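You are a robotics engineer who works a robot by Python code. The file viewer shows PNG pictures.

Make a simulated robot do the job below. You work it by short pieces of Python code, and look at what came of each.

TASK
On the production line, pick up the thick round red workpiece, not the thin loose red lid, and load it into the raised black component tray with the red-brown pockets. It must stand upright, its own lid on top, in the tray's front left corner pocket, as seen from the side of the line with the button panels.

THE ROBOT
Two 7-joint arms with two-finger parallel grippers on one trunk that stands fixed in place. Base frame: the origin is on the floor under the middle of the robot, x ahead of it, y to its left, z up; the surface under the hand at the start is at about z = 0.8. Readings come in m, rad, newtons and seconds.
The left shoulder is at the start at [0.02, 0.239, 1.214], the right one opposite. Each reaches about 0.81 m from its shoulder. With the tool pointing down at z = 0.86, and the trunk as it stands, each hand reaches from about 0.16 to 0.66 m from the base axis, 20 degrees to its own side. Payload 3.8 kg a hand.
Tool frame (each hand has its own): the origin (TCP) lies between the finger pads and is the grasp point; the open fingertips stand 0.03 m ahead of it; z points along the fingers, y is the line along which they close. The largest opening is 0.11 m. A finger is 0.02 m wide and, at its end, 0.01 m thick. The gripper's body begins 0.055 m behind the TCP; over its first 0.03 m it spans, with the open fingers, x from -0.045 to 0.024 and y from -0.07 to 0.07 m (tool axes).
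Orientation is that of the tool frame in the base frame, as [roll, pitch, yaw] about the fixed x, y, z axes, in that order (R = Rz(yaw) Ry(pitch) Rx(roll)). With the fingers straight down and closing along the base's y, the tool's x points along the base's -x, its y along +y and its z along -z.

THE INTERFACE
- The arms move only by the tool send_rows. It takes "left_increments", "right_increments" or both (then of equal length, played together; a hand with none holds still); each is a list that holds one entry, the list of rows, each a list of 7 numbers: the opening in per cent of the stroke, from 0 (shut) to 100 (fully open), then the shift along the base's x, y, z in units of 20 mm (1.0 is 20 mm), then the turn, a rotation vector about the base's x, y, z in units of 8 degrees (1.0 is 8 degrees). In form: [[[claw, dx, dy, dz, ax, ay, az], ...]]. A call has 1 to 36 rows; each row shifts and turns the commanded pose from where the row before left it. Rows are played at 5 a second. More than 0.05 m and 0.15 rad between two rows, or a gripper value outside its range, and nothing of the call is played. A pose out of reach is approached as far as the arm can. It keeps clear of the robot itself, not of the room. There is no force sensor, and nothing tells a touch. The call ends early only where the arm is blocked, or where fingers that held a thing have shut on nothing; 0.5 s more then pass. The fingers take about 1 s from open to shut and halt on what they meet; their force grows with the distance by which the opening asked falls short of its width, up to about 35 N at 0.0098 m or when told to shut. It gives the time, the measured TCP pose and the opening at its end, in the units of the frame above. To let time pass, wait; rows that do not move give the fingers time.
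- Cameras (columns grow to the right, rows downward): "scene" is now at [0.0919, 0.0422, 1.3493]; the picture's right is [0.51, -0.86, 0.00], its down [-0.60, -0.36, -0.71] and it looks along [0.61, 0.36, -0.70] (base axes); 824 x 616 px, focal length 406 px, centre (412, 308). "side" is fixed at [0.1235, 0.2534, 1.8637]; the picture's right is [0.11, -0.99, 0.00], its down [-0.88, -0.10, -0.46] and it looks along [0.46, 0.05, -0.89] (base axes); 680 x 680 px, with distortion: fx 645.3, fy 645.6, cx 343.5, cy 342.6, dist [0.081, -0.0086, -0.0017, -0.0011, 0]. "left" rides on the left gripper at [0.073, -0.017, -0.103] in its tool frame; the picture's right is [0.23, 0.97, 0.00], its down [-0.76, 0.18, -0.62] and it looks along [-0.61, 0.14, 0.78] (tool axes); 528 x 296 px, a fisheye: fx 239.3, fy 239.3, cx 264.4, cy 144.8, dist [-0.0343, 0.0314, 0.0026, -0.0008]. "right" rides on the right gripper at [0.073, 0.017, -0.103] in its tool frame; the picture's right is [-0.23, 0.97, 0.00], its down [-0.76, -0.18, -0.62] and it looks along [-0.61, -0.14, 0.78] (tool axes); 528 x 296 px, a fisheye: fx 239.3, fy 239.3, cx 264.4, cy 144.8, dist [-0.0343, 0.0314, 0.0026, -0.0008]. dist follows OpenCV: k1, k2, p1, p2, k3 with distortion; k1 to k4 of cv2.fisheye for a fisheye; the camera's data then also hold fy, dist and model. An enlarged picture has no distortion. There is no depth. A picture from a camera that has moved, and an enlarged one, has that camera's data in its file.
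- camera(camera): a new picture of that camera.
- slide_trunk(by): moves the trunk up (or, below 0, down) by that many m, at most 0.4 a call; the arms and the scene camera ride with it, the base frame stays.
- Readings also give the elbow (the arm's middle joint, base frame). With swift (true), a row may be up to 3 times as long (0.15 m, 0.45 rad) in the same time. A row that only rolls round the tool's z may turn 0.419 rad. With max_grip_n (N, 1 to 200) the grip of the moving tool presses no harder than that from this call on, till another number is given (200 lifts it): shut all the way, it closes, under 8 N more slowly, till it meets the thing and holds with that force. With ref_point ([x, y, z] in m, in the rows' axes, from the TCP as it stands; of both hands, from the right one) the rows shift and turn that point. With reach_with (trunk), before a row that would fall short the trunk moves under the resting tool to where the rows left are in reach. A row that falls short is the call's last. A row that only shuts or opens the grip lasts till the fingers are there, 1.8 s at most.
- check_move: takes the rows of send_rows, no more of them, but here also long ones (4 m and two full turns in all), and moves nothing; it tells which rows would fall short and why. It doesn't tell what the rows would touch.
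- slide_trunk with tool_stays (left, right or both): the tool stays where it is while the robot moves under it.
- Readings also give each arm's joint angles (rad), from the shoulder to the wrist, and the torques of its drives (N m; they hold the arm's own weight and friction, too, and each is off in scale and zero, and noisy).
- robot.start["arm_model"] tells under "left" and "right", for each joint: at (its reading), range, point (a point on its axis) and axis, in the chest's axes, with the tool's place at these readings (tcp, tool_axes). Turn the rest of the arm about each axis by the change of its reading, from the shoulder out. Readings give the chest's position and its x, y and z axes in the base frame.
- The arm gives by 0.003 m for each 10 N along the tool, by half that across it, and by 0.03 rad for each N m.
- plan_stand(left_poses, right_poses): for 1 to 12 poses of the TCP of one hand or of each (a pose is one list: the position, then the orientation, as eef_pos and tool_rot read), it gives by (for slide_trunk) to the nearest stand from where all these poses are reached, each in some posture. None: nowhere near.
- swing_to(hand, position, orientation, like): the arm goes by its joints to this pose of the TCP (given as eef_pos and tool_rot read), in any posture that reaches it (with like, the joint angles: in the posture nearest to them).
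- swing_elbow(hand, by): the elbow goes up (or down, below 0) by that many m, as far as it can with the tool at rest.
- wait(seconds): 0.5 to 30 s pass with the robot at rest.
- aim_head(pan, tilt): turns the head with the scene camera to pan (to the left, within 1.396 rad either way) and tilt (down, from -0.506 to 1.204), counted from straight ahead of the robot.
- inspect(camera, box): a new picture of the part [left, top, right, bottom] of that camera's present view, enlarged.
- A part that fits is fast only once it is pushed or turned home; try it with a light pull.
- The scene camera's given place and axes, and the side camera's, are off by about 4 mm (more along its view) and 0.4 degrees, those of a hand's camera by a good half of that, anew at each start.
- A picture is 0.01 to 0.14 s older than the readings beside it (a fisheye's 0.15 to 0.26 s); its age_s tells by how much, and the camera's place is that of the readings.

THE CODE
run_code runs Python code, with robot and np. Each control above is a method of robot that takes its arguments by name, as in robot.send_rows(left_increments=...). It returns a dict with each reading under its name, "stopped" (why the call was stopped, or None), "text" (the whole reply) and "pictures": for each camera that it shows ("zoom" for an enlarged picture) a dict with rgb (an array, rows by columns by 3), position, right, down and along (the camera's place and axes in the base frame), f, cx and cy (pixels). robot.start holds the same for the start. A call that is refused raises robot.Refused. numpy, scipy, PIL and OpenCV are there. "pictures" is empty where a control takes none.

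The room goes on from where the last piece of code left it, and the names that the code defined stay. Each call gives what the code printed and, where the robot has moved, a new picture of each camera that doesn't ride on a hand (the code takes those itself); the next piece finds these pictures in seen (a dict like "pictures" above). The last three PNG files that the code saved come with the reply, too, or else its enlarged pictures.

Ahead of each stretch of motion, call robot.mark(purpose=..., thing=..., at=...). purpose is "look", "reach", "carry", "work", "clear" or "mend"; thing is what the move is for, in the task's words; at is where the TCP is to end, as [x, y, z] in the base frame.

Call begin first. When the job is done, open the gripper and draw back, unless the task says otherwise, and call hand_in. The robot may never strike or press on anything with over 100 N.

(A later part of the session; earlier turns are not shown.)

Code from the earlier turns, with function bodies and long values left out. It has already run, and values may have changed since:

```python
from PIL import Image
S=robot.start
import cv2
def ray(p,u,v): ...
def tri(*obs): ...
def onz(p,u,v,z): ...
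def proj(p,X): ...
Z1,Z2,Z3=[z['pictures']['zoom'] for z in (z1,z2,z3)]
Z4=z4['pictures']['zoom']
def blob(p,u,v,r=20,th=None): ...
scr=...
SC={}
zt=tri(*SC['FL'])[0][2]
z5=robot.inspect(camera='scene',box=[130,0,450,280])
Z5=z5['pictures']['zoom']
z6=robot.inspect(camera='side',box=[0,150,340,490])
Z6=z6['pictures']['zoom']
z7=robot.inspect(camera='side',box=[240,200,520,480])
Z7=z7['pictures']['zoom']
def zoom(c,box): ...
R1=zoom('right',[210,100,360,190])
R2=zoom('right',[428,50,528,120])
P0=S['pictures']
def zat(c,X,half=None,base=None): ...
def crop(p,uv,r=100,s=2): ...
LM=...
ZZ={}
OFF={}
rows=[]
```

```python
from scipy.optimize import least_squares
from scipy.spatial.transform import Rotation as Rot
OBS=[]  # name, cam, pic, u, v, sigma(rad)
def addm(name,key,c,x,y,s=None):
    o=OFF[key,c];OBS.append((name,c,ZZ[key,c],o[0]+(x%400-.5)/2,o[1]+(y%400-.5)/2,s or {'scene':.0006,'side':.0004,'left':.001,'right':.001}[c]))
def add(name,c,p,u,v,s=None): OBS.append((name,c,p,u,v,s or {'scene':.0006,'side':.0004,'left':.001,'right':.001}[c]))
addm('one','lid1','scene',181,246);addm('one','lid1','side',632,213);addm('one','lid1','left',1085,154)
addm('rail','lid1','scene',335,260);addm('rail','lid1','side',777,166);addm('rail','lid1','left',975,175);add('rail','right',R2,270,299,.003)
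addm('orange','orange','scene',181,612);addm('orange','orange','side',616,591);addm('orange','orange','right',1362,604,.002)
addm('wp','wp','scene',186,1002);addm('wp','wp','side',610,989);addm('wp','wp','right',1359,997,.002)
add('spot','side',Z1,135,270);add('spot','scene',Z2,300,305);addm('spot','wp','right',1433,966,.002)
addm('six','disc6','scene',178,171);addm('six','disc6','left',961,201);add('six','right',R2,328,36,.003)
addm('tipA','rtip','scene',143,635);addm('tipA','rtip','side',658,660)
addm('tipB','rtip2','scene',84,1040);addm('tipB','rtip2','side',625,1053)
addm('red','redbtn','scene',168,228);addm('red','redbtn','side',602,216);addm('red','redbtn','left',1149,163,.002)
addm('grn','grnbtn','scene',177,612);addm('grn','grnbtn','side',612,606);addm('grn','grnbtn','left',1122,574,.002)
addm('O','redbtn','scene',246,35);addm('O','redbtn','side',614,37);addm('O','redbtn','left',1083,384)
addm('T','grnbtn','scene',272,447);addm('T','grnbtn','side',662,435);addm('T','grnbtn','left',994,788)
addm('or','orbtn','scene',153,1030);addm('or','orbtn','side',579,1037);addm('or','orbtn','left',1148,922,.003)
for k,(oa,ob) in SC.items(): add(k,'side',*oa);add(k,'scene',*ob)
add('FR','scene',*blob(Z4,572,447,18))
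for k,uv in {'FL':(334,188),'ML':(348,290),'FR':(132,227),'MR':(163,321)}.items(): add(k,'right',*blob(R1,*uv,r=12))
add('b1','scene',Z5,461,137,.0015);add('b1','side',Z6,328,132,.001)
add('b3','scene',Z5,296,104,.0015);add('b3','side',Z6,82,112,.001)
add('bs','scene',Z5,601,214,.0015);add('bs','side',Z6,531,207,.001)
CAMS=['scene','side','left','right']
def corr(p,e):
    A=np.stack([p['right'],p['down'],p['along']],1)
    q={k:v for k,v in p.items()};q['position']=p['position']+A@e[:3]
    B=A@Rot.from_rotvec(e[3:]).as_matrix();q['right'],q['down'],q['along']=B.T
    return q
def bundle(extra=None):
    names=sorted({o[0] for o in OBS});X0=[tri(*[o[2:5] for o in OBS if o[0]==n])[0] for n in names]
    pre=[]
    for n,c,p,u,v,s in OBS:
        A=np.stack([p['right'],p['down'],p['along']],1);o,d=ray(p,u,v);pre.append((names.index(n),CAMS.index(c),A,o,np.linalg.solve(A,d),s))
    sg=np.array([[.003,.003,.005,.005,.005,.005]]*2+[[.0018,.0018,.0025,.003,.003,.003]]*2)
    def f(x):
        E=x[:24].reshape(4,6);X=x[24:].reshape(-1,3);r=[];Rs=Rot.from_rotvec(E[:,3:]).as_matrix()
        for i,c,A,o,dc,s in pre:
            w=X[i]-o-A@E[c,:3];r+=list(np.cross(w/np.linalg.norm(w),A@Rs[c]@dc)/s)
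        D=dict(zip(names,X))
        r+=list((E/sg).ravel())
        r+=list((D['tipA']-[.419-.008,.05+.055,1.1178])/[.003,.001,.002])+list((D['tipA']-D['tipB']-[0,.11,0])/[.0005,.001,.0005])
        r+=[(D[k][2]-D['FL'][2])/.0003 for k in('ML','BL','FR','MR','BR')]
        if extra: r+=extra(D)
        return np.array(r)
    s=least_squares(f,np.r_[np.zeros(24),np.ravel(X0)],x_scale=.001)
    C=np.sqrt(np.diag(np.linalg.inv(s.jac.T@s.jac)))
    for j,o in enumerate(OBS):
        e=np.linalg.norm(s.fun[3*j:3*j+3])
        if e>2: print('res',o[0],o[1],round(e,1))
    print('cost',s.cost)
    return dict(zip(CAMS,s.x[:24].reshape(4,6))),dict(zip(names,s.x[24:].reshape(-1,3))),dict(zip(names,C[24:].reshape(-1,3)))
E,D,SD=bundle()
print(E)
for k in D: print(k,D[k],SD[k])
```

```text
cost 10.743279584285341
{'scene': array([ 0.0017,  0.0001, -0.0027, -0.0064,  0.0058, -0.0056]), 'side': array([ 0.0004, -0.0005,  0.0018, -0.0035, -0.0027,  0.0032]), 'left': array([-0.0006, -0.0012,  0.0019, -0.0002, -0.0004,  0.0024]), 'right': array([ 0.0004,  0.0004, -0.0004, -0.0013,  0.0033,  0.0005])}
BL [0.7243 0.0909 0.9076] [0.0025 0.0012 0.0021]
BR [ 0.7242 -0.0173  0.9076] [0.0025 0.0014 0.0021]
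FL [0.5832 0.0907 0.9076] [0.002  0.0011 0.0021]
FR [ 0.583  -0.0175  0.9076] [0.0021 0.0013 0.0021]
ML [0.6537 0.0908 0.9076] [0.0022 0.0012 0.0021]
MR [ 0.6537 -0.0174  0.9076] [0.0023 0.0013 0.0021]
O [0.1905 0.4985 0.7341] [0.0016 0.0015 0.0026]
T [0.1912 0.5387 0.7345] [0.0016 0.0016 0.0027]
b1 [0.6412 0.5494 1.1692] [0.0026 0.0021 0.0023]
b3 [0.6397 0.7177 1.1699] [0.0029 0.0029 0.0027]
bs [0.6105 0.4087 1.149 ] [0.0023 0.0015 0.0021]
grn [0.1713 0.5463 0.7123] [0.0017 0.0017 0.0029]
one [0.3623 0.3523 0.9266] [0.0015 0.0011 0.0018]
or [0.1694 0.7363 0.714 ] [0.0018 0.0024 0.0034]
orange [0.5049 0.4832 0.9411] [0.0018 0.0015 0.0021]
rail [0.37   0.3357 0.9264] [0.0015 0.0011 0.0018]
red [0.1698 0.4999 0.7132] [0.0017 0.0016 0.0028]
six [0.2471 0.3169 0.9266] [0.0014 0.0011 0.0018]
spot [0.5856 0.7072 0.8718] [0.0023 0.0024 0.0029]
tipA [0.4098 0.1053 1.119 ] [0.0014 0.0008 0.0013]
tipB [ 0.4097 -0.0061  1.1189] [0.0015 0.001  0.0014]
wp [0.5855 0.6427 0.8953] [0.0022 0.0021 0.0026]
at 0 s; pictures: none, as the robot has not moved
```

```python
cs=lambda p:corr(p,E['scene']);cd=lambda p:corr(p,E['side']);cl=lambda p:corr(p,E['left']);cr=lambda p:corr(p,E['right'])
a,b=cd(Z1),cs(Z2)
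for n,(p,q) in {'oc end L':((108,159),(326,235)),'oc end R':((232,203),(386,274)),'end R':((453,219),(531,324)),'oc rwall far':((148,340),(266,319)),'oc rwall near':((38,521),(101,388)),'lwall far':((237,318),(334,324)),'lwall near':((145,503),(177,399)),'rwall far':((389,360),(417,376)),'r low far top':((468,236),(540,349)),'r low far bottom':((483,261),(548,388)),'oc r low far top':((246,222),(392,300))}.items(): print(n,tri((a,*p),(b,*q)))
print('conv far wall left',tri((a,420,489),(b,325,362)))
a,b,c=cd(Z3),cs(Z4),cr(R1)
print('FL corner',tri((a,88,457),(b,91,295),(c,431,149)))
zt=.907
for n,(u,v) in {'open far':(94,339),'open near':(91,428),'apex':(202,391),'far':(150,345),'near':(150,433)}.items(): print(n,onz(a,u,v,zt))
for n,(u,v) in {'open far':(140,211),'open near':(102,279),'apex':(236,268)}.items(): print(n,onz(b,u,v,zt))
T1=zat('scene',[.6,.13,.907]);T2=zat('side',[.6,.16,.907]);T3=zat('right',[.6,.12,.907],half=25)
```

```text
oc end L (array([0.6146, 0.7205, 0.8802]), [0.0004, 0.0004])
oc end R (array([0.6036, 0.6811, 0.8828]), [0.0002, 0.0002])
end R (array([0.6059, 0.619 , 0.8824]), [0.0002, 0.0002])
oc rwall far (array([0.5591, 0.6914, 0.8855]), [0.0004, 0.0004])
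oc rwall near (array([0.5033, 0.7061, 0.8855]), [0.0, 0.0])
lwall far (array([0.5676, 0.6687, 0.8866]), [0.0002, 0.0002])
lwall near (array([0.5106, 0.6788, 0.8869]), [0.0004, 0.0004])
rwall far (array([0.5598, 0.6246, 0.8862]), [0.0001, 0.0001])
r low far top (array([0.6054, 0.6167, 0.8738]), [0.0002, 0.0002])
r low far bottom (array([0.6051, 0.6162, 0.8589]), [0.0, 0.0])
oc r low far top (array([0.6023, 0.6796, 0.874 ]), [0.0004, 0.0004])
conv far wall left (array([0.5023, 0.5895, 0.9358]), [0.0008, 0.0008])
FL corner (array([0.5686, 0.1408, 0.9082]), [0.0015, 0.0004, 0.0014])
open far [0.6181 0.1412 0.907 ]
open near [0.5799 0.1409 0.907 ]
apex [0.6003 0.0991 0.907 ]
far [0.6179 0.1195 0.907 ]
near [0.5803 0.1184 0.907 ]
open far [0.621  0.1415 0.907 ]
open near [0.5796 0.1403 0.907 ]
apex [0.6095 0.1018 0.907 ]
at 0 s; pictures: 041_zoom.png, 042_zoom.png, 043_zoom.png
```

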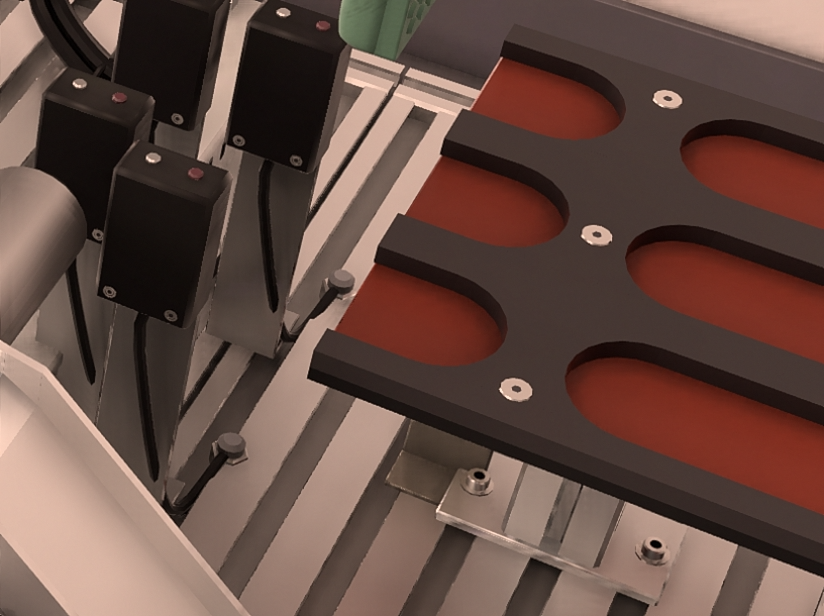

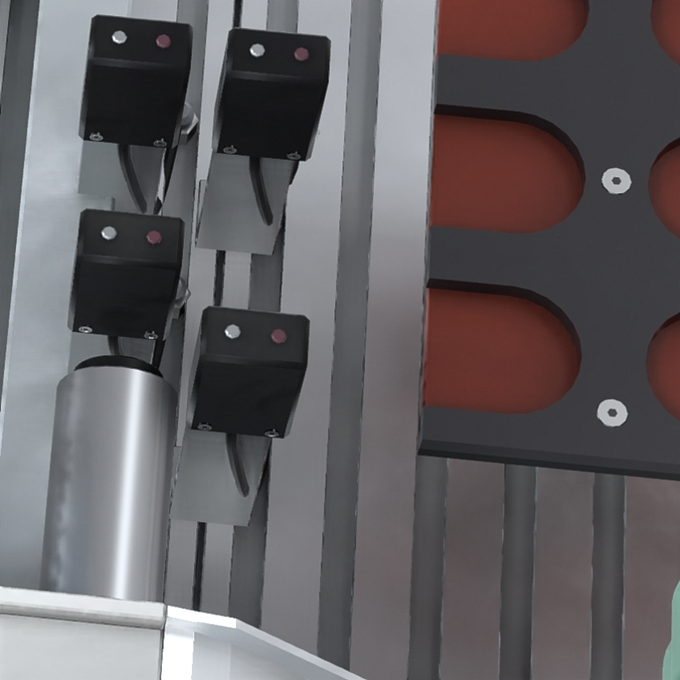

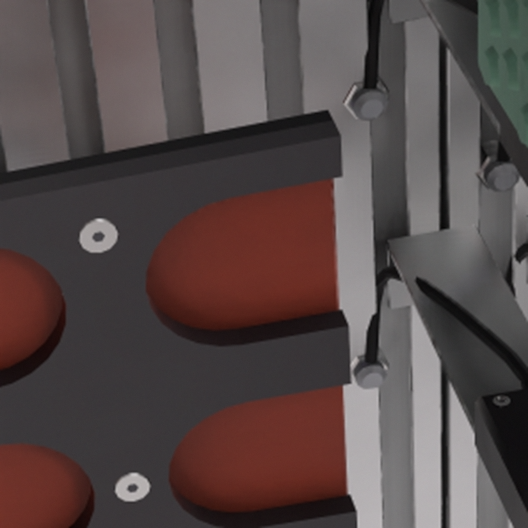

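```python
def draw(p,polys,col=(0,255,0),im=None):
    im=p['rgb'].copy() if im is None else im
    for P in polys:
        q=proj(p,np.array(P));cv2.polylines(im,[np.round(q*16).astype(np.int32)],False,col,1,cv2.LINE_AA,4)
    return im
def circ(c,r,a0=0,a1=2*np.pi,n=60):
    t=np.linspace(a0,a1,n);return np.array(c)+r*np.stack([np.cos(t),np.sin(t),0*t],1)
def redpts(p,near=None):
    im=cv2.GaussianBlur(p['rgb'],(3,3),0).astype(float);m=((im[...,0]>2.1*im[...,1])&(im[...,0]>45)&(im[...,2]>.95*im[...,1])).astype(np.uint8)
    m=cv2.morphologyEx(m,cv2.MORPH_OPEN,np.ones((5,5)))
    c,_=cv2.findContours(m,cv2.RETR_EXTERNAL,cv2.CHAIN_APPROX_NONE);return max(c,key=cv2.contourArea)[:,0].astype(float)
def cylpts(x):
    R=Rot.from_rotvec([x[5],x[6],0]).as_matrix() if len(x)>5 else np.eye(3)
    P=np.vstack([circ([0,0,0],x[3]-.0006),circ([0,0,-.0006],x[3]),circ([0,0,-x[4]+.0006],x[3]),circ([0,0,-x[4]],x[3]-.0006)])
    return P@R.T+x[:3]
def silres(p,pts,x):
    h=cv2.convexHull(proj(p,cylpts(x)).astype(np.float32))
    return np.array([cv2.pointPolygonTest(h,(float(u),float(v)),True)-.5 for u,v in pts])
V=[(cd(Z1),redpts(Z1)[::4]),(cs(Z2),redpts(Z2)[::4])]
for x0 in([.5855,.6427,.8953,.0178,.0235],[.5855,.6427,.8953,.0178,.0235,0,0]):
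    x0=np.array(x0);s=least_squares(lambda d:np.concatenate([silres(p,q,x0+(d-1)*.01) for p,q in V]),np.ones(len(x0)),loss='cauchy',diff_step=1e-3);print(x0+(s.x-1)*.01,s.cost)
a,b=cd(T2),cs(T1)
print('far top',tri((a,428,279),(b,379,248)),'far floor',tri((a,427,289),(b,376,263)),'near top',tri((a,423,405),(b,331,330)))
print('FL top',tri((a,419,443),(b,312,349)))
o,d=ray(b,376,263);o2,d2=ray(b,379,248);Xt=onz(b,379,248,.907);print('depth',Xt,o+d*(Xt[0]-o[0])/d[0])
print('sensor',tri((a,278,336),(b,195,173)),tri((a,301,53),(b,322,25)))
a,b=cd(Z7),cs(Z5)
for p,q in [((180,197),(657,250)),((192,279),(653,357)),((181,374),(638,507)),((186,420),(640,562))]: print('cable',tri((a,*p),(b,*q)))
print('tubes',tri((cd(P0['side']),668,514),(cs(P0['scene']),748,515)))
H1=zat('scene',[.345,.066,1.26],half=90);H2=zat('side',[.345,.066,1.26])
```

```text
[0.5857 0.6432 0.8957 0.0169 0.0238] 100.34053949052982
[ 0.5863  0.6435  0.8962  0.0167  0.0248 -0.0258  0.0529] 95.35252057713767
far top (array([0.6185, 0.1405, 0.9062]), [0.0003, 0.0003]) far floor (array([0.6179, 0.1401, 0.9014]), [0.0003, 0.0003]) near top (array([0.5808, 0.1402, 0.906 ]), [0.0005, 0.0005])
FL top (array([0.5681, 0.1411, 0.9089]), [0.0005, 0.0005])
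depth [0.6179 0.1401 0.907 ] [0.6179 0.1398 0.9016]
sensor (array([0.5786, 0.1832, 0.9428]), [0.0, 0.0]) (array([0.6693, 0.1812, 0.9338]), [0.0002, 0.0002])
cable (array([0.5753, 0.344 , 1.1486]), [0.001, 0.001])
cable (array([0.5596, 0.3379, 1.0882]), [0.0009, 0.0009])
cable (array([0.5554, 0.3494, 0.9714]), [0.0001, 0.0001])
cable (array([0.5455, 0.345 , 0.9277]), [0.0023, 0.0023])
tubes (array([ 0.385 , -0.1784,  0.92  ]), [0.002, 0.002])
at 0 s; pictures: 044_zoom.png, 045_zoom.png
```

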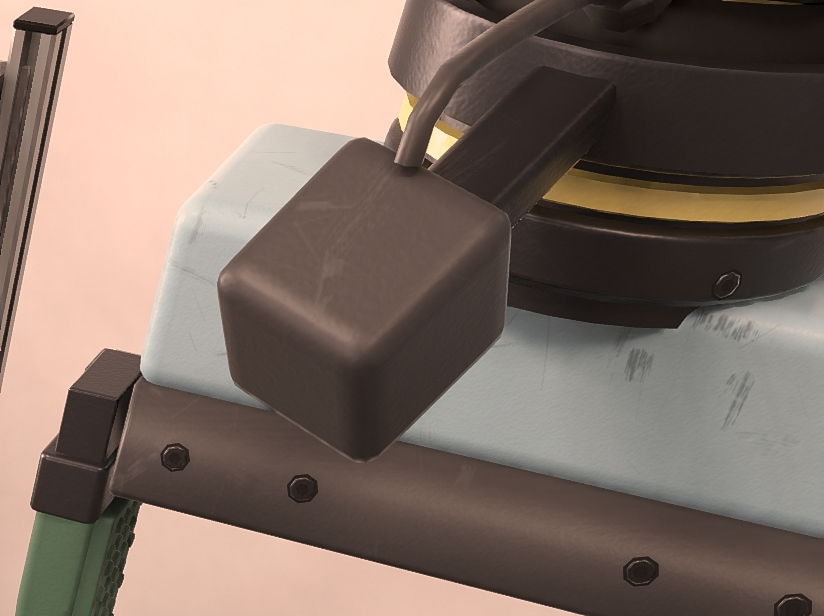

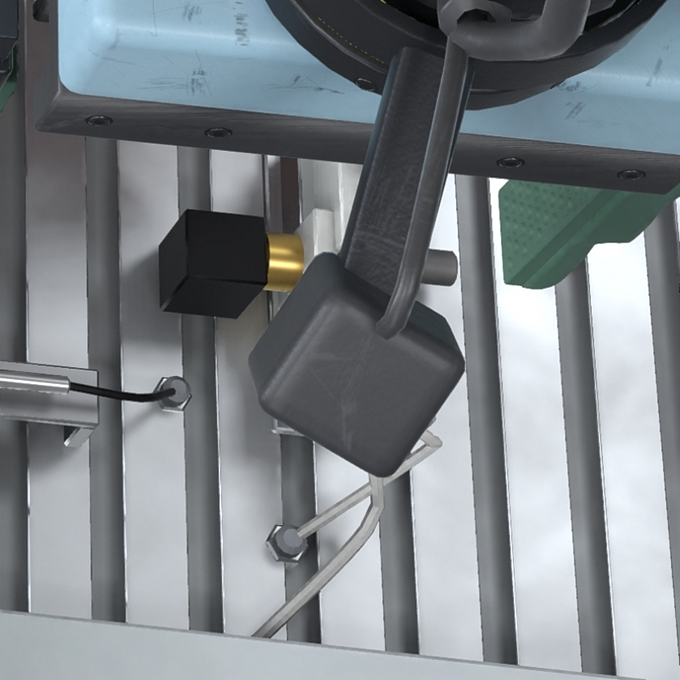

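```python
a,b=cd(H2),cs(H1)
tcpR=np.array([.419,.05,1.1478]);R0=np.diag([-1.,1,-1])
camR=cr(P0['right']);A=np.stack([camR['right'],camR['down'],camR['along']],1)
for n,(p,q) in {'back-near-left':((263,398),(222,283)),'back-near-right':((387,473),(355,355)),'back-far-left':((338,291),(360,140)),'back-far-right':((462,366),(507,220)),'s1':((99,120),(175,457)),'s2':((218,132),(302,488)),'s3':((510,162),(640,570))}.items():
    X,e=tri((a,*p),(b,*q));print(n,'tool',R0.T@(X-tcpR),'cam',A.T@(X-camR['position']),e)
import itertools
def boxedges(lo,hi):
    c=list(itertools.product(*zip(lo,hi)));return [np.array([p,q]) for p,q in itertools.combinations(c,2) if sum(i!=j for i,j in zip(p,q))==1]
ed=[e@A.T+camR['position'] for e in boxedges([-.013,-.013,-.026],[.013,.013,0])]
i1=draw(a,ed);i2=draw(b,ed)
Image.fromarray(np.hstack([i1[:616],i2])).save('o1.png')
def redpts(p):
    im=cv2.GaussianBlur(p['rgb'],(3,3),0).astype(float);m=((im[...,0]>2.0*im[...,1])&(im[...,0]>40)).astype(np.uint8)
    m=cv2.morphologyEx(m,cv2.MORPH_OPEN,cv2.getStructuringElement(cv2.MORPH_ELLIPSE,(15,15)))
    c,_=cv2.findContours(m,cv2.RETR_EXTERNAL,cv2.CHAIN_APPROX_NONE);return max(c,key=cv2.contourArea)[:,0].astype(float)
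def silres(p,pts,x):
    h=cv2.convexHull(proj(p,cylpts(x)).astype(np.float32),returnPoints=False)[:,0];q=proj(p,cylpts(x))[h]
    e=np.roll(q,-1,0)-q;n=np.stack([e[:,1],-e[:,0]],1);n/=np.linalg.norm(n,axis=1)[:,None]
    if ((q-q.mean(0))*n).sum()<0:n=-n
    return ((pts[:,None]-q[None])*n[None]).sum(2).max(1)+.5
V=[(cd(Z1),redpts(Z1)[::3]),(cs(Z2),redpts(Z2)[::3])]
for x0 in([.5855,.6427,.8953,.0178,.0235,0,0],[.5855,.6427,.8953,.0178,.0235]):
    s=least_squares(lambda x:np.concatenate([silres(p,q,x) for p,q in V]),x0,loss='cauchy',x_scale=.001);print(s.x,s.cost)
WP=s.x
ims=[]
for p,q in V:
    im=draw(p,[circ(WP[:3],WP[3]),circ(WP[:3]-[0,0,WP[4]],WP[3])]);pp=dict(p);pp['rgb']=im;ims.append(crop(pp,proj(p,WP[:3]-[0,0,.01])[0],120,3)[0])
Image.fromarray(np.hstack(ims)).save('o2.png')
```

```text
back-near-left tool [ 0.0883  0.0333 -0.1169] cam [ 0.0133 -0.0069 -0.0213] [0.0002, 0.0002]
back-near-right tool [ 0.098   0.0146 -0.1159] cam [-0.007  -0.0116 -0.0239] [0.0005, 0.0005]
back-far-left tool [ 0.0744  0.0248 -0.1305] cam [ 0.0083  0.0137 -0.0224] [0.0, 0.0]
back-far-right tool [ 0.0835  0.0056 -0.1278] cam [-0.0125  0.0085 -0.0231] [0.0, 0.0]
s1 tool [ 0.0228  0.0454 -0.0653] cam [0.0396 0.0087 0.0572] [0.0001, 0.0001]
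s2 tool [ 0.0228  0.0247 -0.0653] cam [0.0195 0.0124 0.06  ] [0.0001, 0.0001]
s3 tool [ 0.0229 -0.0256 -0.0655] cam [-0.0296  0.0212  0.0668] [0.0001, 0.0001]
[ 0.5861  0.6434  0.8957  0.0169  0.0246 -0.01    0.0263] 104.85135502896497
[0.5858 0.6433 0.8956 0.0169 0.0242] 107.81209272916843
at 0 s; pictures: o1.png, o2.png
```

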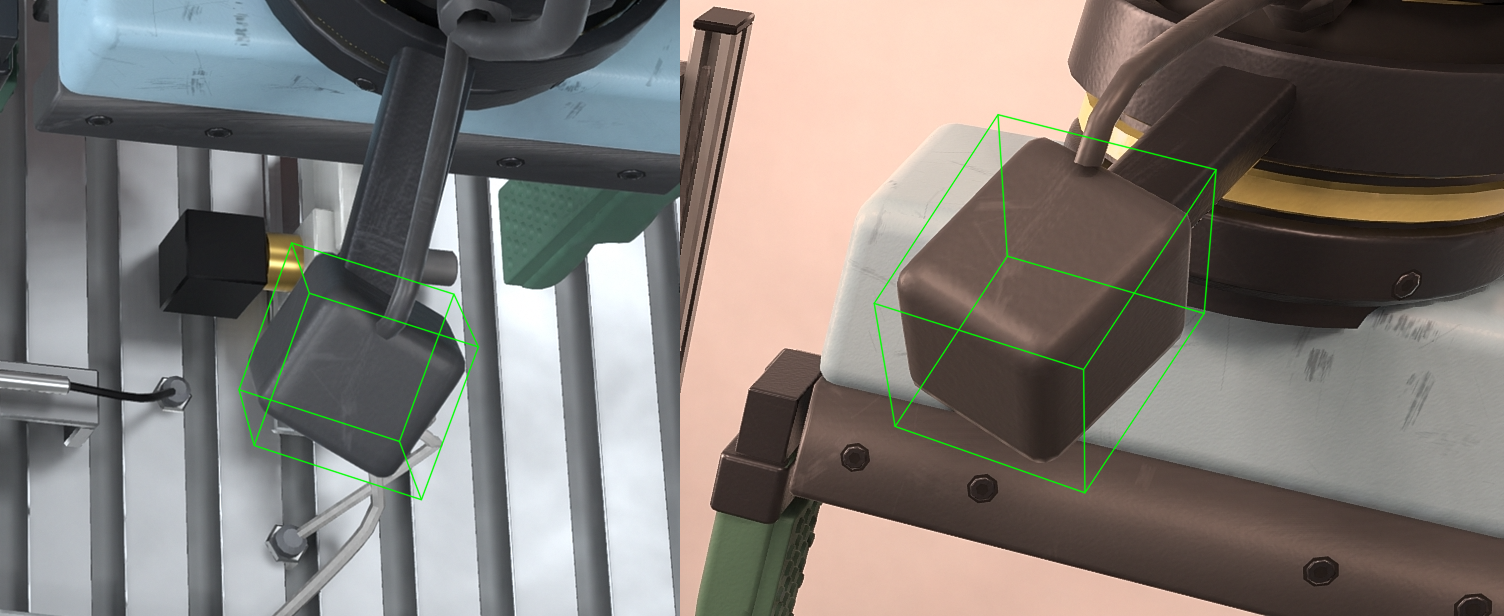

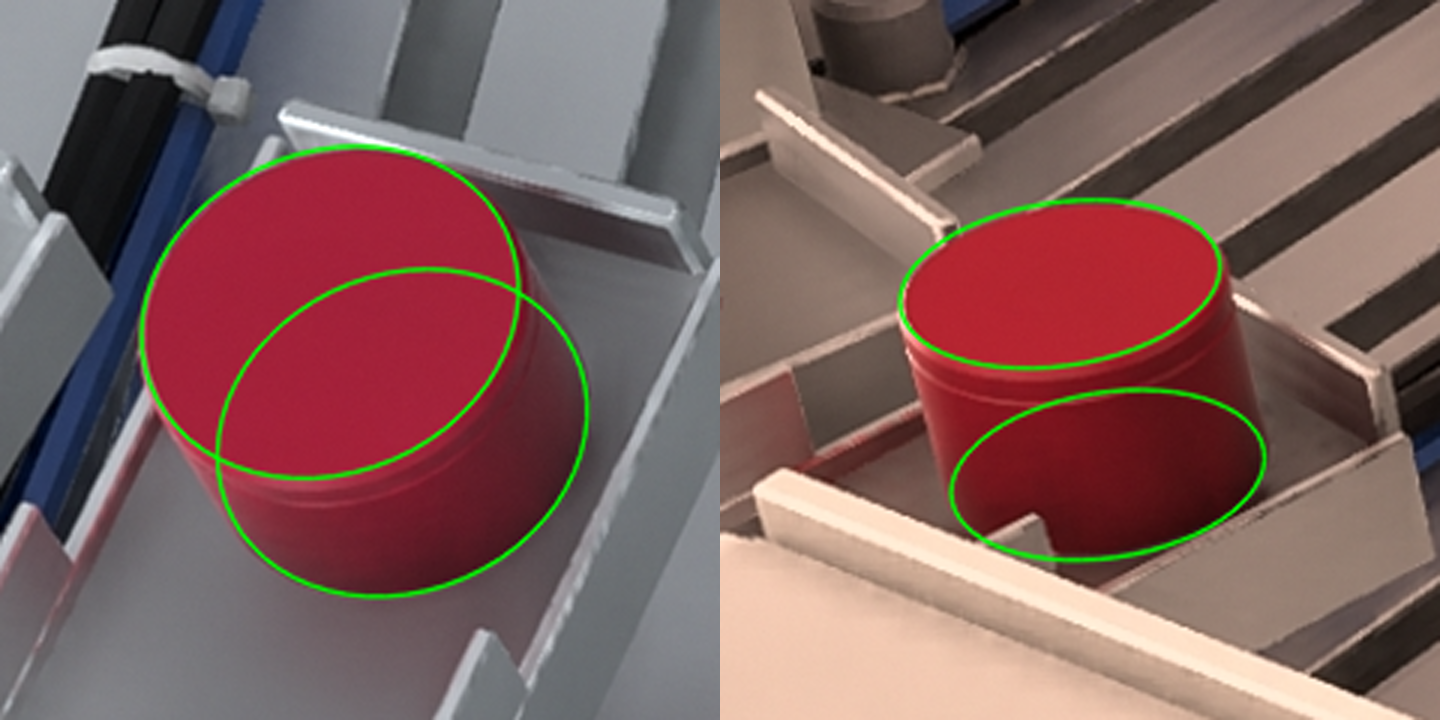

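```python
def Rt(th,ph): return Rot.from_euler('z',ph,degrees=True)*Rot.from_euler('y',-th,degrees=True)*Rot.from_matrix(R0)
def mkrows(Ps,Rs,claws):
    return [[float(claws[i]),*((Ps[i+1]-Ps[i])/.02).tolist(),*(np.degrees((Rs[i+1]*Rs[i].inv()).as_rotvec())/8).tolist()] for i in range(len(Ps)-1)]
from math import comb
def ease(n): t=np.linspace(0,1,n+1);return .5-.5*np.cos(np.pi*t)
def bez(C,s):
    C=np.array(C,float);k=len(C)-1;t=np.linspace(0,1,400)
    B=sum(comb(k,i)*(t**i*(1-t)**(k-i))[:,None]*C[i] for i in range(k+1));return arc(B,s)
def arc(B,s):
    L=np.r_[0,np.cumsum(np.linalg.norm(np.diff(B,axis=0),axis=1))];return np.stack([np.interp(s*L[-1],L,B[:,i]) for i in range(3)],1)
def slerp(Ra,Rb,s): d=(Rb*Ra.inv()).as_rotvec();return [Rot.from_rotvec(d*t)*Ra for t in s]
def pose(r,h='left'): return np.array(r[h+'_eef_pos']),Rot.from_euler('xyz',r[h+'_tool_rot'])
pL,RL=pose(S);pR,RR=pose(S,'right')
def grasp(th,ph,W=WP):
    f=np.array([np.cos(np.radians(ph)),np.sin(np.radians(ph)),0]);R=Rt(th,ph)
    corner=np.array([W[0],W[1],W[2]-W[4]+.009])-.004*f
    return corner-R.apply([.009,0,.03]),R
for th,ph in[(30,15),(30,20),(32,15),(28,18),(30,8)]:
    G,RG=grasp(th,ph);pre=G+np.array([-.022,-.006,.055])
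    s=ease(16);rows=mkrows(bez([pL,[.42,.62,1.09],pre],s),slerp(RL,RG,s),[55]*16)+mkrows(bez([pre,G],ease(5)),[RG]*6,[55]*5)
    w=G-RG.apply([0,0,.19])
    print(th,ph,G,w,np.linalg.norm(w-[.02,.239,1.214]));print(robot.check_move(left_increments=[rows])['text'])
    print(robot.plan_stand(left_poses=[[*G.tolist(),*RG.as_euler('xyz').tolist()],[.588,.12,.941,*Rt(th,-5).as_euler('xyz').tolist()]])['text'])
```

```text
30 15 [0.575  0.6404 0.9108] [0.4832 0.6158 1.0754] 0.6129837952478445
every row is in reach
by: None
30 20 [0.5753 0.6395 0.9108] [0.486  0.607  1.0754] 0.6097185342810603
every row is in reach
by: None
32 15 [0.5739 0.6401 0.9106] [0.4767 0.6141 1.0717] 0.6078485365106112
every row is in reach
by: None
28 18 [0.5761 0.6402 0.9111] [0.4913 0.6126 1.0788] 0.6164231185012757
every row is in reach
by: None
30 8 [0.5747 0.6417 0.9108] [0.4806 0.6285 1.0754] 0.6189496136595081
every row is in reach
by: None
at 0 s; pictures: scene, side
```

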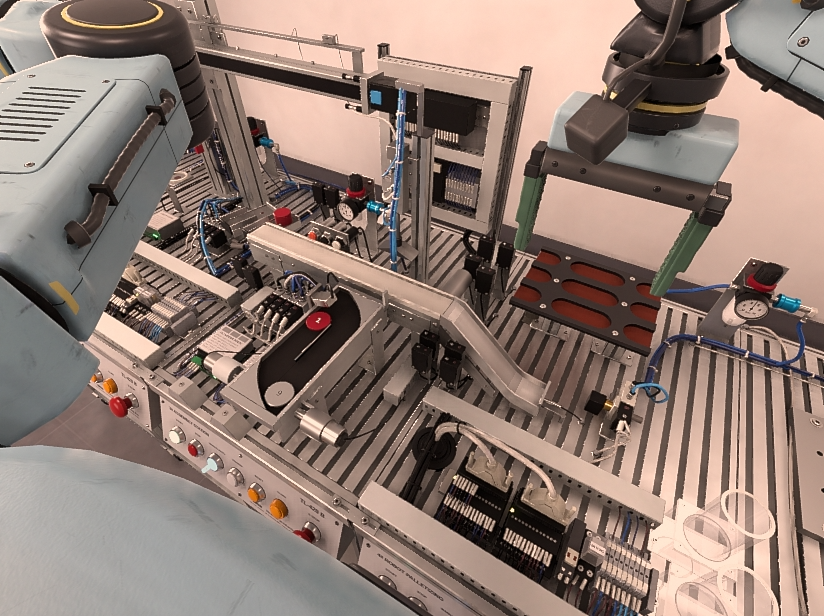

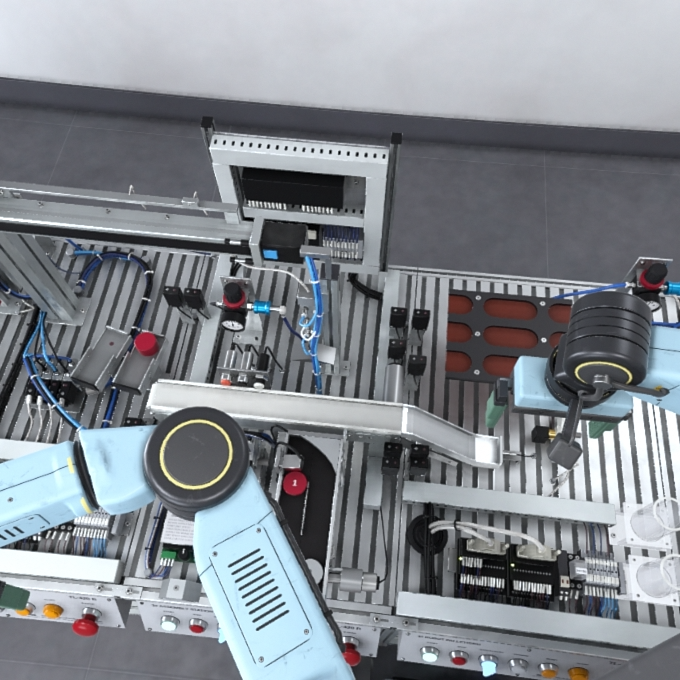

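```python
TH,PH=31,15
G,RG=grasp(TH,PH);pre=G+np.array([-.022,-.006,.055])
print(robot.plan_stand(left_poses=[[*G.tolist(),*RG.as_euler('xyz').tolist()]])['text'])
for ph in(-15,-5,10): print(robot.plan_stand(left_poses=[[.588,.12,.941,*Rt(TH,ph).as_euler('xyz').tolist()]])['text'])
for ph in(-15,-5,10):
    RP=Rt(TH,ph)
    Ps=np.array([pL,[.40,.645,1.06],pre,G,G+[-.01,0,.06],[.49,.52,1.04],[.47,.35,1.04],[.5,.17,1.03],[.585,.12,.98],[.588,.12,.941]])
    Rs=[RL,Rt(20,10),RG,RG,RG,Rt(TH,12),Rt(TH,5),RP,RP,RP]
    rl=mkrows(Ps,Rs,[50]*9)
    Pr=np.array([pR,[.40,-.12,1.147]]+[[.36,-.24,1.147]]*8)
    rr=mkrows(Pr,[RR]*10,[100]*9)
    print(ph,robot.check_move(left_increments=[rl],right_increments=[rr])['text'])
a,b=cd(Z6),cs(Z5)
print('post base',onz(a,143,338,.80),onz(a,112,338,.80), 'gantry',onz(a,200,183,1.125))
print('table',tri((cd(Z6),152,278),(cs(Z5),373,435)))
print('conv end',onz(cd(Z1),385,520,.928),onz(cd(Z1),348,660,.928),onz(cd(Z1),380,652,.936))
```

```text
by: None
by: 0.0
by: 0.0
by: 0.0
-15 left hand would fall short: row 7, 8, 9 (row 7: the arm would meet the robot's body; short by 0.158 m and 0.297 rad; another posture of the arm reaches the last pose; with reach_with the robot looks for a place from which the rows are in reach)
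-5 left hand would fall short: row 7, 8, 9 (row 7: the arm would meet the robot's body; short by 0.165 m and 0.175 rad; another posture of the arm reaches the last pose; with reach_with the robot looks for a place from which the rows are in reach)
10 left hand would fall short: row 7, 8, 9 (row 7: the arm would meet the robot's body; short by 0.168 m and 0.087 rad; another posture of the arm reaches the last pose; with reach_with the robot looks for a place from which the rows are in reach)
post base [0.6614 0.823  0.8   ] [0.6582 0.852  0.8   ] gantry [0.6216 0.6461 1.125 ]
table (array([0.723 , 0.8323, 0.8044]), [0.0013, 0.0013])
conv end [0.4967 0.5987 0.928 ] [0.4585 0.5986 0.928 ] [0.4586 0.5883 0.936 ]
at 0 s; pictures: scene, side
```

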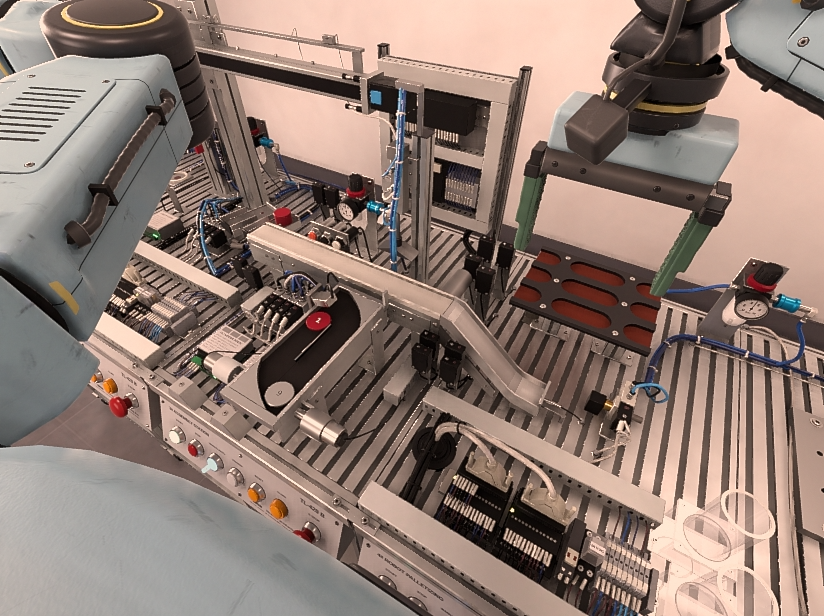

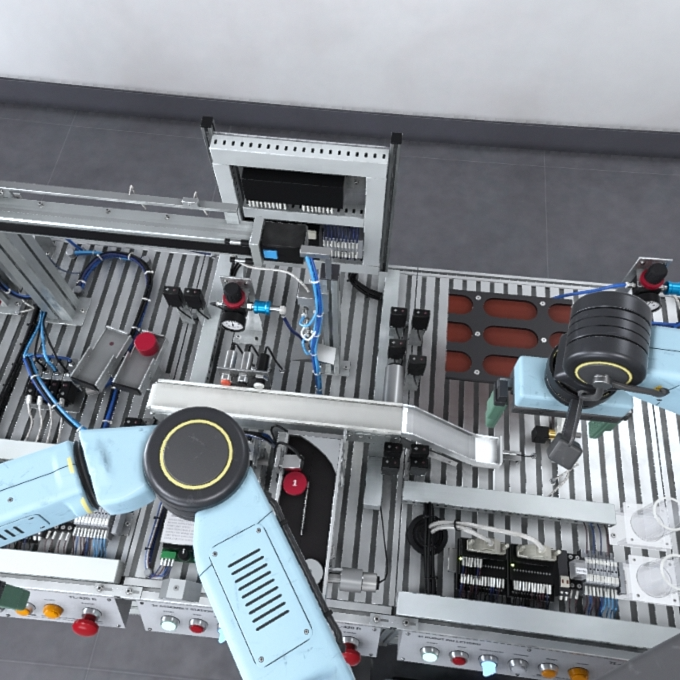

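```python
AM=S['arm_model'];CH=np.array([0,0,1.2138])
def fk(q,h='left',ch=None):
    m=AM[h];R=np.eye(3);t=np.zeros(3);pts=[];axs=[]
    for i in range(7):
        p=np.array(m['point'][i]);a=np.array(m['axis'][i]);a/=np.linalg.norm(a)
        pts.append(R@p+t);axs.append(R@a)
        Ri=Rot.from_rotvec(a*(q[i]-m['at'][i])).as_matrix();t=R@(p-Ri@p)+t;R=R@Ri
    c=CH if ch is None else ch
    return R@np.array(m['tcp'])+t+c,Rot.from_matrix(R@np.array(m['tool_axes']).T),np.array(pts)+c,np.array(axs)
rg=np.array(AM['left']['range'])
def ik(P,R,q0,j3=None,h='left'):
    def f(q):
        p,r,_,_=fk(q,h);return np.r_[(p-P)*10,(r*R.inv()).as_rotvec(),(q-q0)*1e-3,[] if j3 is None else [(q[2]-j3)]]
    s=least_squares(f,np.clip(q0,rg[:,0]+1e-3,rg[:,1]-1e-3),bounds=(rg[:,0],rg[:,1]));return s.x,np.linalg.norm(s.fun[:6])
q0=np.array(S['left_joint angles'])
for P in(pre,np.array([.52,.625,1.0]),np.array([.50,.62,1.03])):
  for j3 in(-.6,-1.,-1.4):
    for sd in([1.4,.9,j3,.6,j3,1.,0],[1.4,.9,j3,.6,j3+3.1,-1.,2.5]):
        q,e=ik(P,RG,np.array(sd),j3)
        T=[fk(q0+(q-q0)*s) for s in np.linspace(0,1,41)];tp=np.array([t[0] for t in T]);u=(P-pL)/np.linalg.norm(P-pL)
        print(P,j3,q.round(2),round(e,4),'dev',np.linalg.norm(np.cross(tp-pL,u),axis=1).max().round(3),'max',tp.max(0).round(3),'elb',T[-1][2][3].round(3))
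```

```text
[0.5524 0.6343 0.9657] -0.6 [ 0.94  0.99 -0.59  0.85 -2.    1.14  3.  ] 0.0721 dev 0.512 max [0.613 0.693 1.542] elb [0.188 0.5   1.121]
[0.5524 0.6343 0.9657] -0.6 [ 1.4   0.52 -0.08  0.03  2.86  1.17  3.  ] 0.6046 dev 0.257 max [0.596 0.777 1.247] elb [0.302 0.396 1.195]
[0.5524 0.6343 0.9657] -1.0 [ 1.11  1.07 -1.    0.82 -1.73  1.03  3.  ] 0.0931 dev 0.553 max [0.623 0.7   1.575] elb [0.186 0.509 1.148]
[0.5524 0.6343 0.9657] -1.0 [ 1.07  1.1  -1.    0.94  1.3  -0.99  0.05] 0.0 dev 0.57 max [0.662 0.803 1.618] elb [0.175 0.515 1.147]
[0.5524 0.6343 0.9657] -1.4 [ 1.3   1.1  -1.4   0.82 -1.5   0.92  3.  ] 0.0957 dev 0.593 max [0.633 0.705 1.606] elb [0.187 0.513 1.172]
[0.5524 0.6343 0.9657] -1.4 [ 1.28  1.14 -1.4   0.94  1.49 -0.89  0.07] 0.0 dev 0.615 max [0.677 0.794 1.661] elb [0.176 0.52  1.173]
[0.52  0.625 1.   ] -0.6 [ 0.87  1.14 -0.59  1.05 -1.86  1.22  3.  ] 0.1644 dev 0.502 max [0.57  0.691 1.536] elb [0.151 0.525 1.136]
[0.52  0.625 1.   ] -0.6 [ 0.89  0.72 -0.15  0.03  2.86 -0.91  3.  ] 1.7373 dev 0.354 max [0.647 0.868 1.318] elb [0.229 0.448 1.082]
[0.52  0.625 1.   ] -1.0 [ 1.08  1.23 -1.    1.04 -1.63  1.08  3.  ] 0.1778 dev 0.546 max [0.58  0.697 1.572] elb [0.145 0.534 1.166]
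[0.52  0.625 1.   ] -1.0 [ 1.04  1.26 -1.    1.2   1.31 -1.04  0.18] 0.0 dev 0.585 max [0.624 0.793 1.65 ] elb [0.133 0.539 1.167]
[0.52  0.625 1.   ] -1.4 [ 1.34  1.26 -1.4   1.04 -1.46  0.98  3.  ] 0.1761 dev 0.589 max [0.588 0.702 1.604] elb [0.144 0.537 1.189]
[0.52  0.625 1.   ] -1.4 [ 1.32  1.3  -1.4   1.2   1.43 -0.95  0.2 ] 0.0 dev 0.632 max [0.635 0.785 1.693] elb [0.134 0.541 1.19 ]
[0.5  0.62 1.03] -0.6 [ 0.86  1.23 -0.59  1.15 -1.76  1.25  3.  ] 0.2119 dev 0.498 max [0.543 0.691 1.535] elb [0.129 0.538 1.153]
[0.5  0.62 1.03] -0.6 [ 0.88  0.77 -0.19  0.03  2.86 -1.13  3.  ] 1.89 dev 0.364 max [0.635 0.874 1.342] elb [0.219 0.46  1.086]
[0.5  0.62 1.03] -1.0 [ 1.1   1.32 -1.    1.16 -1.57  1.12  3.  ] 0.219 dev 0.543 max [0.552 0.696 1.571] elb [0.12  0.545 1.181]
[0.5  0.62 1.03] -1.0 [ 1.07  1.35 -1.    1.33  1.33 -1.09  0.23] 0.0 dev 0.594 max [0.599 0.788 1.668] elb [0.11  0.548 1.182]
[0.5  0.62 1.03] -1.4 [ 1.39  1.35 -1.4   1.16 -1.45  1.03  3.  ] 0.2159 dev 0.586 max [0.56  0.7   1.601] elb [0.119 0.547 1.201]
[0.5  0.62 1.03] -1.4 [ 1.38  1.38 -1.4   1.33  1.41 -1.02  0.25] 0.0 dev 0.642 max [0.608 0.78  1.71 ] elb [0.11  0.55  1.201]
at 0 s; pictures: none, as the robot has not moved
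```

```python
RP=Rt(TH,-5)
for P,R in((G,RG),(np.array([.49,.52,1.04]),Rt(TH,12)),(np.array([.48,.35,1.04]),Rt(TH,5)),(np.array([.52,.2,1.03]),Rt(TH,0)),(np.array([.588,.12,.941]),RP)):
    print(P)
    for j3 in(0.1,.5,1.,1.5,2.,2.3,2.5):
        q,e=ik(P,R,np.array([1.4,.2,j3,.8,2.9-j3,1.,1.8]),j3);print('  ',q.round(2),round(e,4),fk(q)[2][3].round(3))
Ps=np.array([pL,[.40,.645,1.06],pre,G,G+[-.01,0,.06],[.49,.52,1.04],[.47,.35,1.04],[.5,.17,1.03],[.585,.12,.98],[.588,.12,.941]])
Rs=[RL,Rt(20,10),RG,RG,RG,Rt(TH,12),Rt(TH,5),RP,RP,RP]
rl=mkrows(Ps,Rs,[50]*9)
print('no right',robot.check_move(left_increments=[rl])['text'])
Pr=np.array([pR,[.36,-.24,1.147]]+[[.2,-.5,1.147]]*8)
print('far right',robot.check_move(left_increments=[rl],right_increments=[mkrows(Pr,[RR]*10,[100]*9)])['text'])
```

```text
[0.5744 0.6403 0.9107]
   [1.29 0.57 0.28 0.03 2.86 0.93 2.94] 0.2983 [0.285 0.42  1.168]
   [1.29 0.62 0.57 0.03 2.86 0.94 2.72] 0.1277 [0.269 0.44  1.167]
   [1.08 0.43 1.   0.59 2.79 1.14 2.45] 0.0 [0.277 0.397 1.095]
   [1.25 0.38 1.5  0.59 2.3  1.04 2.28] 0.0 [0.294 0.386 1.125]
   [1.42 0.41 2.   0.59 1.79 0.89 2.18] 0.0 [0.3   0.392 1.16 ]
   [1.51 0.46 2.3  0.59 1.46 0.78 2.18] 0.0 [0.297 0.403 1.178]
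   [1.56 0.51 2.5  0.59 1.22 0.71 2.2 ] 0.0 [0.292 0.412 1.188]
[0.49 0.52 1.04]
   [0.74 0.27 0.38 1.65 2.86 1.95 2.79] 0.3389 [0.248 0.335 1.005]
   [0.81 0.16 0.62 1.67 2.86 1.93 2.58] 0.1432 [0.266 0.307 1.014]
   [ 1.05 -0.05  1.    1.69  2.61  1.81  2.21] 0.0 [0.308 0.248 1.066]
   [ 1.48 -0.19  1.5   1.69  2.17  1.48  1.85] 0.0 [0.341 0.206 1.187]
   [ 1.92 -0.11  2.    1.69  1.84  1.05  1.65] 0.0 [0.329 0.229 1.312]
   [2.17 0.05 2.3  1.69 1.62 0.73 1.58] 0.0 [0.297 0.277 1.377]
   [2.32 0.22 2.5  1.69 1.39 0.49 1.61] 0.0 [0.264 0.326 1.408]
[0.48 0.35 1.04]
   [ 0.57 -0.03  0.24  2.06  2.86  2.01  2.85] 0.1836 [0.219 0.236 0.959]
   [ 0.7  -0.22  0.51  2.04  2.79  2.01  2.56] 0.0224 [0.243 0.182 0.986]
   [ 0.97 -0.4   0.89  1.98  2.55  1.98  2.2 ] 0.1455 [0.283 0.134 1.057]
   [ 1.42 -0.4   1.43  1.82  2.2   1.9   1.85] 0.4115 [0.326 0.14  1.173]
   [ 2.03 -0.4   2.15  1.94  1.85  1.19  1.59] 0.2226 [0.301 0.136 1.336]
   [ 2.19 -0.4   2.36  2.01  1.86  0.87  1.53] 0.0626 [0.28  0.132 1.374]
   [ 2.29 -0.34  2.5   2.03  1.86  0.68  1.47] 0.0 [0.269 0.148 1.401]
[0.52 0.2  1.03]
   [ 0.61 -0.28  0.1   1.92  2.83  1.95  2.94] 0.0 [0.222 0.152 0.976]
   [ 0.69 -0.4   0.32  1.88  2.8   1.97  2.75] 0.1491 [0.234 0.121 1.001]
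   [ 0.79 -0.4   0.5   1.79  2.86  2.01  2.65] 0.3747 [0.254 0.126 1.02 ]
   [ 1.46 -0.4   1.42  1.12  2.02  1.99  2.38] 0.8856 [0.327 0.14  1.185]
   [ 2.14 -0.4   2.49  1.7   1.61  1.11  1.85] 0.5138 [0.288 0.129 1.359]
   [ 2.2  -0.4   2.57  1.75  1.62  1.    1.82] 0.442 [0.28  0.128 1.372]
   [ 2.2  -0.4   2.57  1.75  1.62  1.    1.82] 0.442 [0.28  0.128 1.372]
[0.588 0.12  0.941]
   [ 0.61 -0.38  0.1   1.49  2.8   1.54  3.  ] 0.0 [0.216 0.121 0.985]
   [ 0.71 -0.4   0.27  1.41  2.86  1.61  2.88] 0.1885 [0.237 0.12  1.005]
   [ 1.21 -0.4   0.9   0.69  2.35  1.63  2.86] 0.5993 [0.313 0.134 1.124]
   [ 1.41 -0.4   1.5   0.44  1.67  1.46  3.  ] 0.6309 [0.325 0.14  1.167]
   [ 1.54 -0.4   2.04  0.54  1.24  1.33  2.93] 0.6204 [0.327 0.137 1.192]
   [ 1.83 -0.4   2.57  1.12  1.34  0.92  2.32] 0.4751 [0.319 0.128 1.268]
   [ 1.83 -0.4   2.57  1.12  1.34  0.92  2.32] 0.4751 [0.319 0.128 1.268]
no right left hand would fall short: row 7, 8, 9 (row 7: the arm would meet the robot's body; short by 0.165 m and 0.175 rad; another posture of the arm reaches the last pose; with reach_with the robot looks for a place from which the rows are in reach)
far right left hand would fall short: row 7, 8, 9 (row 7: the arm would meet the robot's body; short by 0.164 m and 0.175 rad; another posture of the arm reaches the last pose; with reach_with the robot looks for a place from which the rows are in reach)
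at 0 s; pictures: scene, side
```

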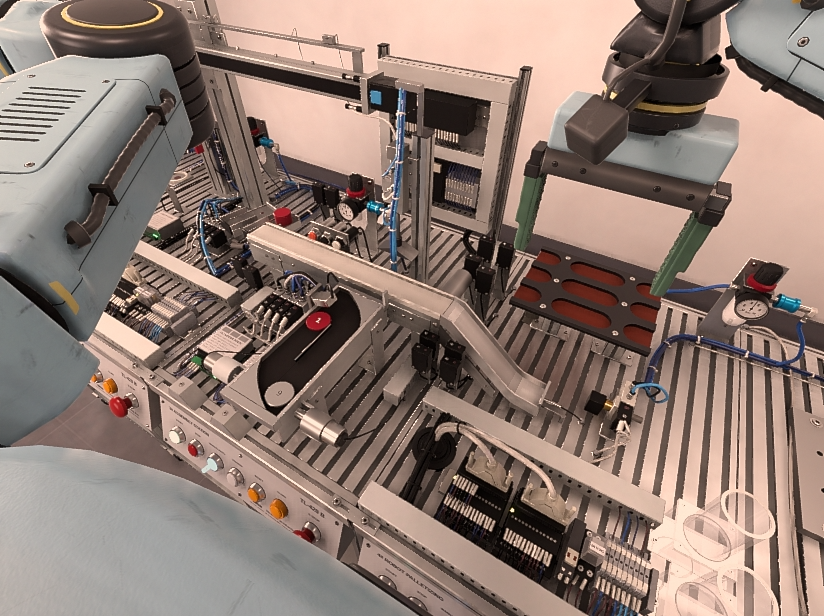

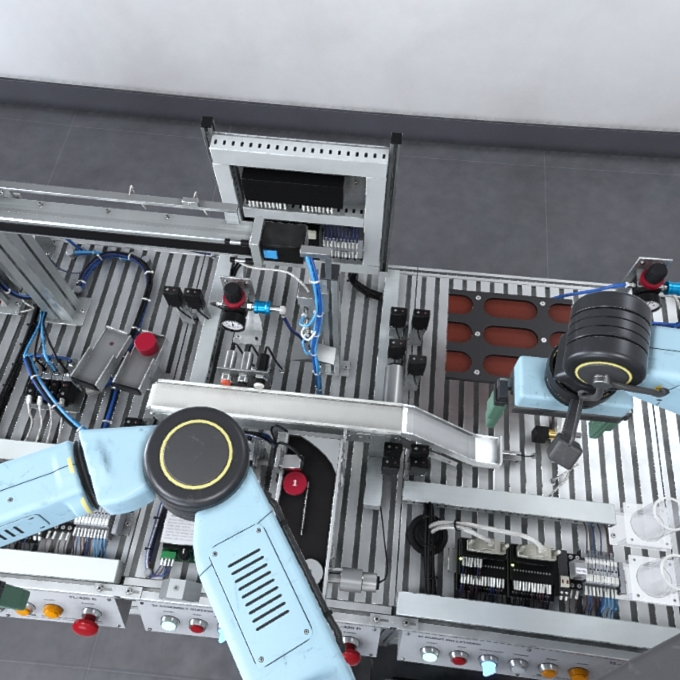

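```python
from scipy.optimize import minimize
BOX=[([.15,-1,0],[.85,2,.87]),([.20,.27,0],[.47,.42,.96]),([.41,.15,0],[.58,.61,.955]),([.59,.32,1.11],[.8,2,1.26]),([.54,.32,0],[.8,.37,1.19]),([.3,.84,0],[.8,2,1.5]),([.6,.4,0],[.7,.53,1.0])]
def sd(P,lo,hi):
    d=np.maximum(np.array(lo)-P,P-np.array(hi));return np.linalg.norm(np.maximum(d,0),axis=-1)+np.minimum(d.max(-1),0)
mL=AM['left'];mp=np.array(mL['point']);ma=np.array(mL['axis']);ma/=np.linalg.norm(ma,axis=1)[:,None]
def fkN(Q):
    n=len(Q);R=np.tile(np.eye(3),(n,1,1));t=np.zeros((n,3));pts=[]
    for i in range(7):
        pts.append(R@mp[i]+t);Ri=Rot.from_rotvec(np.outer(Q[:,i]-mL['at'][i],ma[i])).as_matrix()
        t=np.einsum('nij,nj->ni',R,mp[i]-Ri@mp[i])+t;R=R@Ri
    return R@np.array(mL['tcp'])+t+CH,R@np.array(mL['tool_axes']).T,np.stack(pts,1)+CH
def spheres(p,R,J):
    sh,el,wr=J[:,1],J[:,3],J[:,5];L=[(sh+(el-sh)*.7,.065),(el,.085),(el+(wr-el)*.25,.06),(el+(wr-el)*.5,.06),(el+(wr-el)*.75,.055),(wr,.06)]
    for v,r in(([0,0,-.13],.05),([-.01,.04,-.08],.045),([-.01,-.04,-.08],.045),([.082,-.018,-.113],.023),([0,.06,.015],.018),([0,-.06,.015],.018)): L.append((p+R@np.array(v),r))
    return np.stack([l[0] for l in L],1),np.array([l[1] for l in L])
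def seg(qa,qb,n=21):
    p,R,J=fkN(qa+np.outer(np.linspace(0,1,n),qb-qa));C,r=spheres(p,R,J)
    cl_=np.min([sd(C,*b)-r for b in BOX],0).min(1)
    d=p[-1]-p[0];t=np.clip((p-p[0])@d/(d@d),0,1);dev=np.linalg.norm(p-p[0]-np.outer(t,d),axis=1)
    rot=Rot.from_matrix(R);return dict(p=p,J=J,R=R,cl=cl_,dev=dev,sink=min(p[0,2],p[-1,2])-p[:,2],len=np.linalg.norm(np.diff(p,axis=0),axis=1).sum(),rot=(rot[1:]*rot[:-1].inv()).magnitude().sum())
PRE=np.array([.535,.630,.99])
res=[]
for j3 in(-1.0,-1.3):
  q1,e=ik(PRE,RG,np.array([1.2,1.2,j3,1.1,1.4,-1,.1]),j3)
  def cost(qm):
    a,b=seg(q0,qm),seg(qm,q1);c=0
    for s in(a,b):
        c+=s['len']+.04*s['rot']+300*((np.maximum(.05-s['cl'][:-2],0)**2).sum()+(np.maximum(s['dev']-.15,0)**2).sum()+(np.maximum(s['sink']-.015,0)**2).sum()+(np.maximum(.33-s['J'][:,3,1],0)**2).sum())
    return c+.03*(np.linalg.norm(qm-q0)+np.linalg.norm(q1-qm))
  for sd0 in([.4,.4,.1,1.7,1.4,0,.6],[.8,.5,-.2,1.4,1.4,-.3,.5],[1.,.2,.8,1.5,.5,-.4,0],[.7,.8,.1,1.3,2.4,.8,1.5]):
    s=minimize(cost,sd0,method='L-BFGS-B',bounds=[(l+.1,h-.1) for l,h in rg]);a,b=seg(q0,s.x),seg(s.x,q1)
    res.append((s.fun,s.x,q1));print(j3,round(s.fun,3),s.x.round(2),a['p'][-1],a['J'][-1,3],[(round(k['len'],2),round(k['rot'],2),k['dev'].max().round(3),k['cl'].min().round(3)) for k in(a,b)])
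```

```text
-1.0 2.895 [-0.61  1.21  0.3   1.07  1.4   1.91  2.9 ] [0.2004 0.7305 1.1712] [-0.018   0.5433  1.1104] [(np.float64(0.41), np.float64(3.74), np.float64(0.154), np.float64(0.043)), (np.float64(0.5), np.float64(3.73), np.float64(0.096), np.float64(0.004))]
-1.0 2.895 [-0.61  1.21  0.3   1.07  1.4   1.91  2.9 ] [0.2004 0.7305 1.1712] [-0.018   0.5433  1.1104] [(np.float64(0.41), np.float64(3.74), np.float64(0.154), np.float64(0.043)), (np.float64(0.5), np.float64(3.73), np.float64(0.096), np.float64(0.004))]
-1.0 8.739 [ 2.57  0.57  1.19  0.62 -0.32 -0.64 -1.12] [0.2896 0.8064 1.6927] [0.1497 0.4368 1.4348] [(np.float64(0.74), np.float64(4.3), np.float64(0.164), np.float64(0.043)), (np.float64(0.89), np.float64(1.97), np.float64(0.167), np.float64(-0.053))]
-1.0 3.129 [ 1.8   2.01 -0.49  0.87  2.76 -1.3   1.26] [-0.0212  0.7392  1.5231] [-0.1085  0.536   1.2112] [(np.float64(0.95), np.float64(3.95), np.float64(0.164), np.float64(0.123)), (np.float64(0.86), np.float64(2.71), np.float64(0.155), np.float64(0.004))]
-1.3 4.815 [-0.45  1.19  0.28  1.05  1.32  1.91 -1.9 ] [0.21   0.7215 1.1847] [-0.0038  0.5408  1.0995] [(np.float64(0.41), np.float64(4.28), np.float64(0.156), np.float64(0.046)), (np.float64(0.52), np.float64(3.4), np.float64(0.103), np.float64(0.003))]
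-1.3 2.989 [-0.61  1.23  0.28  1.    1.36  1.91  2.9 ] [0.2025 0.7341 1.1718] [-0.0144  0.5451  1.1146] [(np.float64(0.41), np.float64(3.81), np.float64(0.154), np.float64(0.046)), (np.float64(0.51), np.float64(3.66), np.float64(0.095), np.float64(0.004))]
-1.3 7.82 [ 2.    0.31  1.64  0.51 -1.32  1.23  0.07] [0.4372 0.6503 1.5771] [0.2923 0.3649 1.3356] [(np.float64(0.62), np.float64(3.15), np.float64(0.1), np.float64(0.049)), (np.float64(0.97), np.float64(2.89), np.float64(0.154), np.float64(-0.061))]
-1.3 3.232 [ 1.83  2.06 -0.52  0.94  2.76 -1.23  1.21] [-0.0332  0.7348  1.5268] [-0.1195  0.5308  1.2032] [(np.float64(0.96), np.float64(3.95), np.float64(0.164), np.float64(0.123)), (np.float64(0.87), np.float64(2.7), np.float64(0.156), np.float64(0.004))]
at 0 s; pictures: none, as the robot has not moved
```

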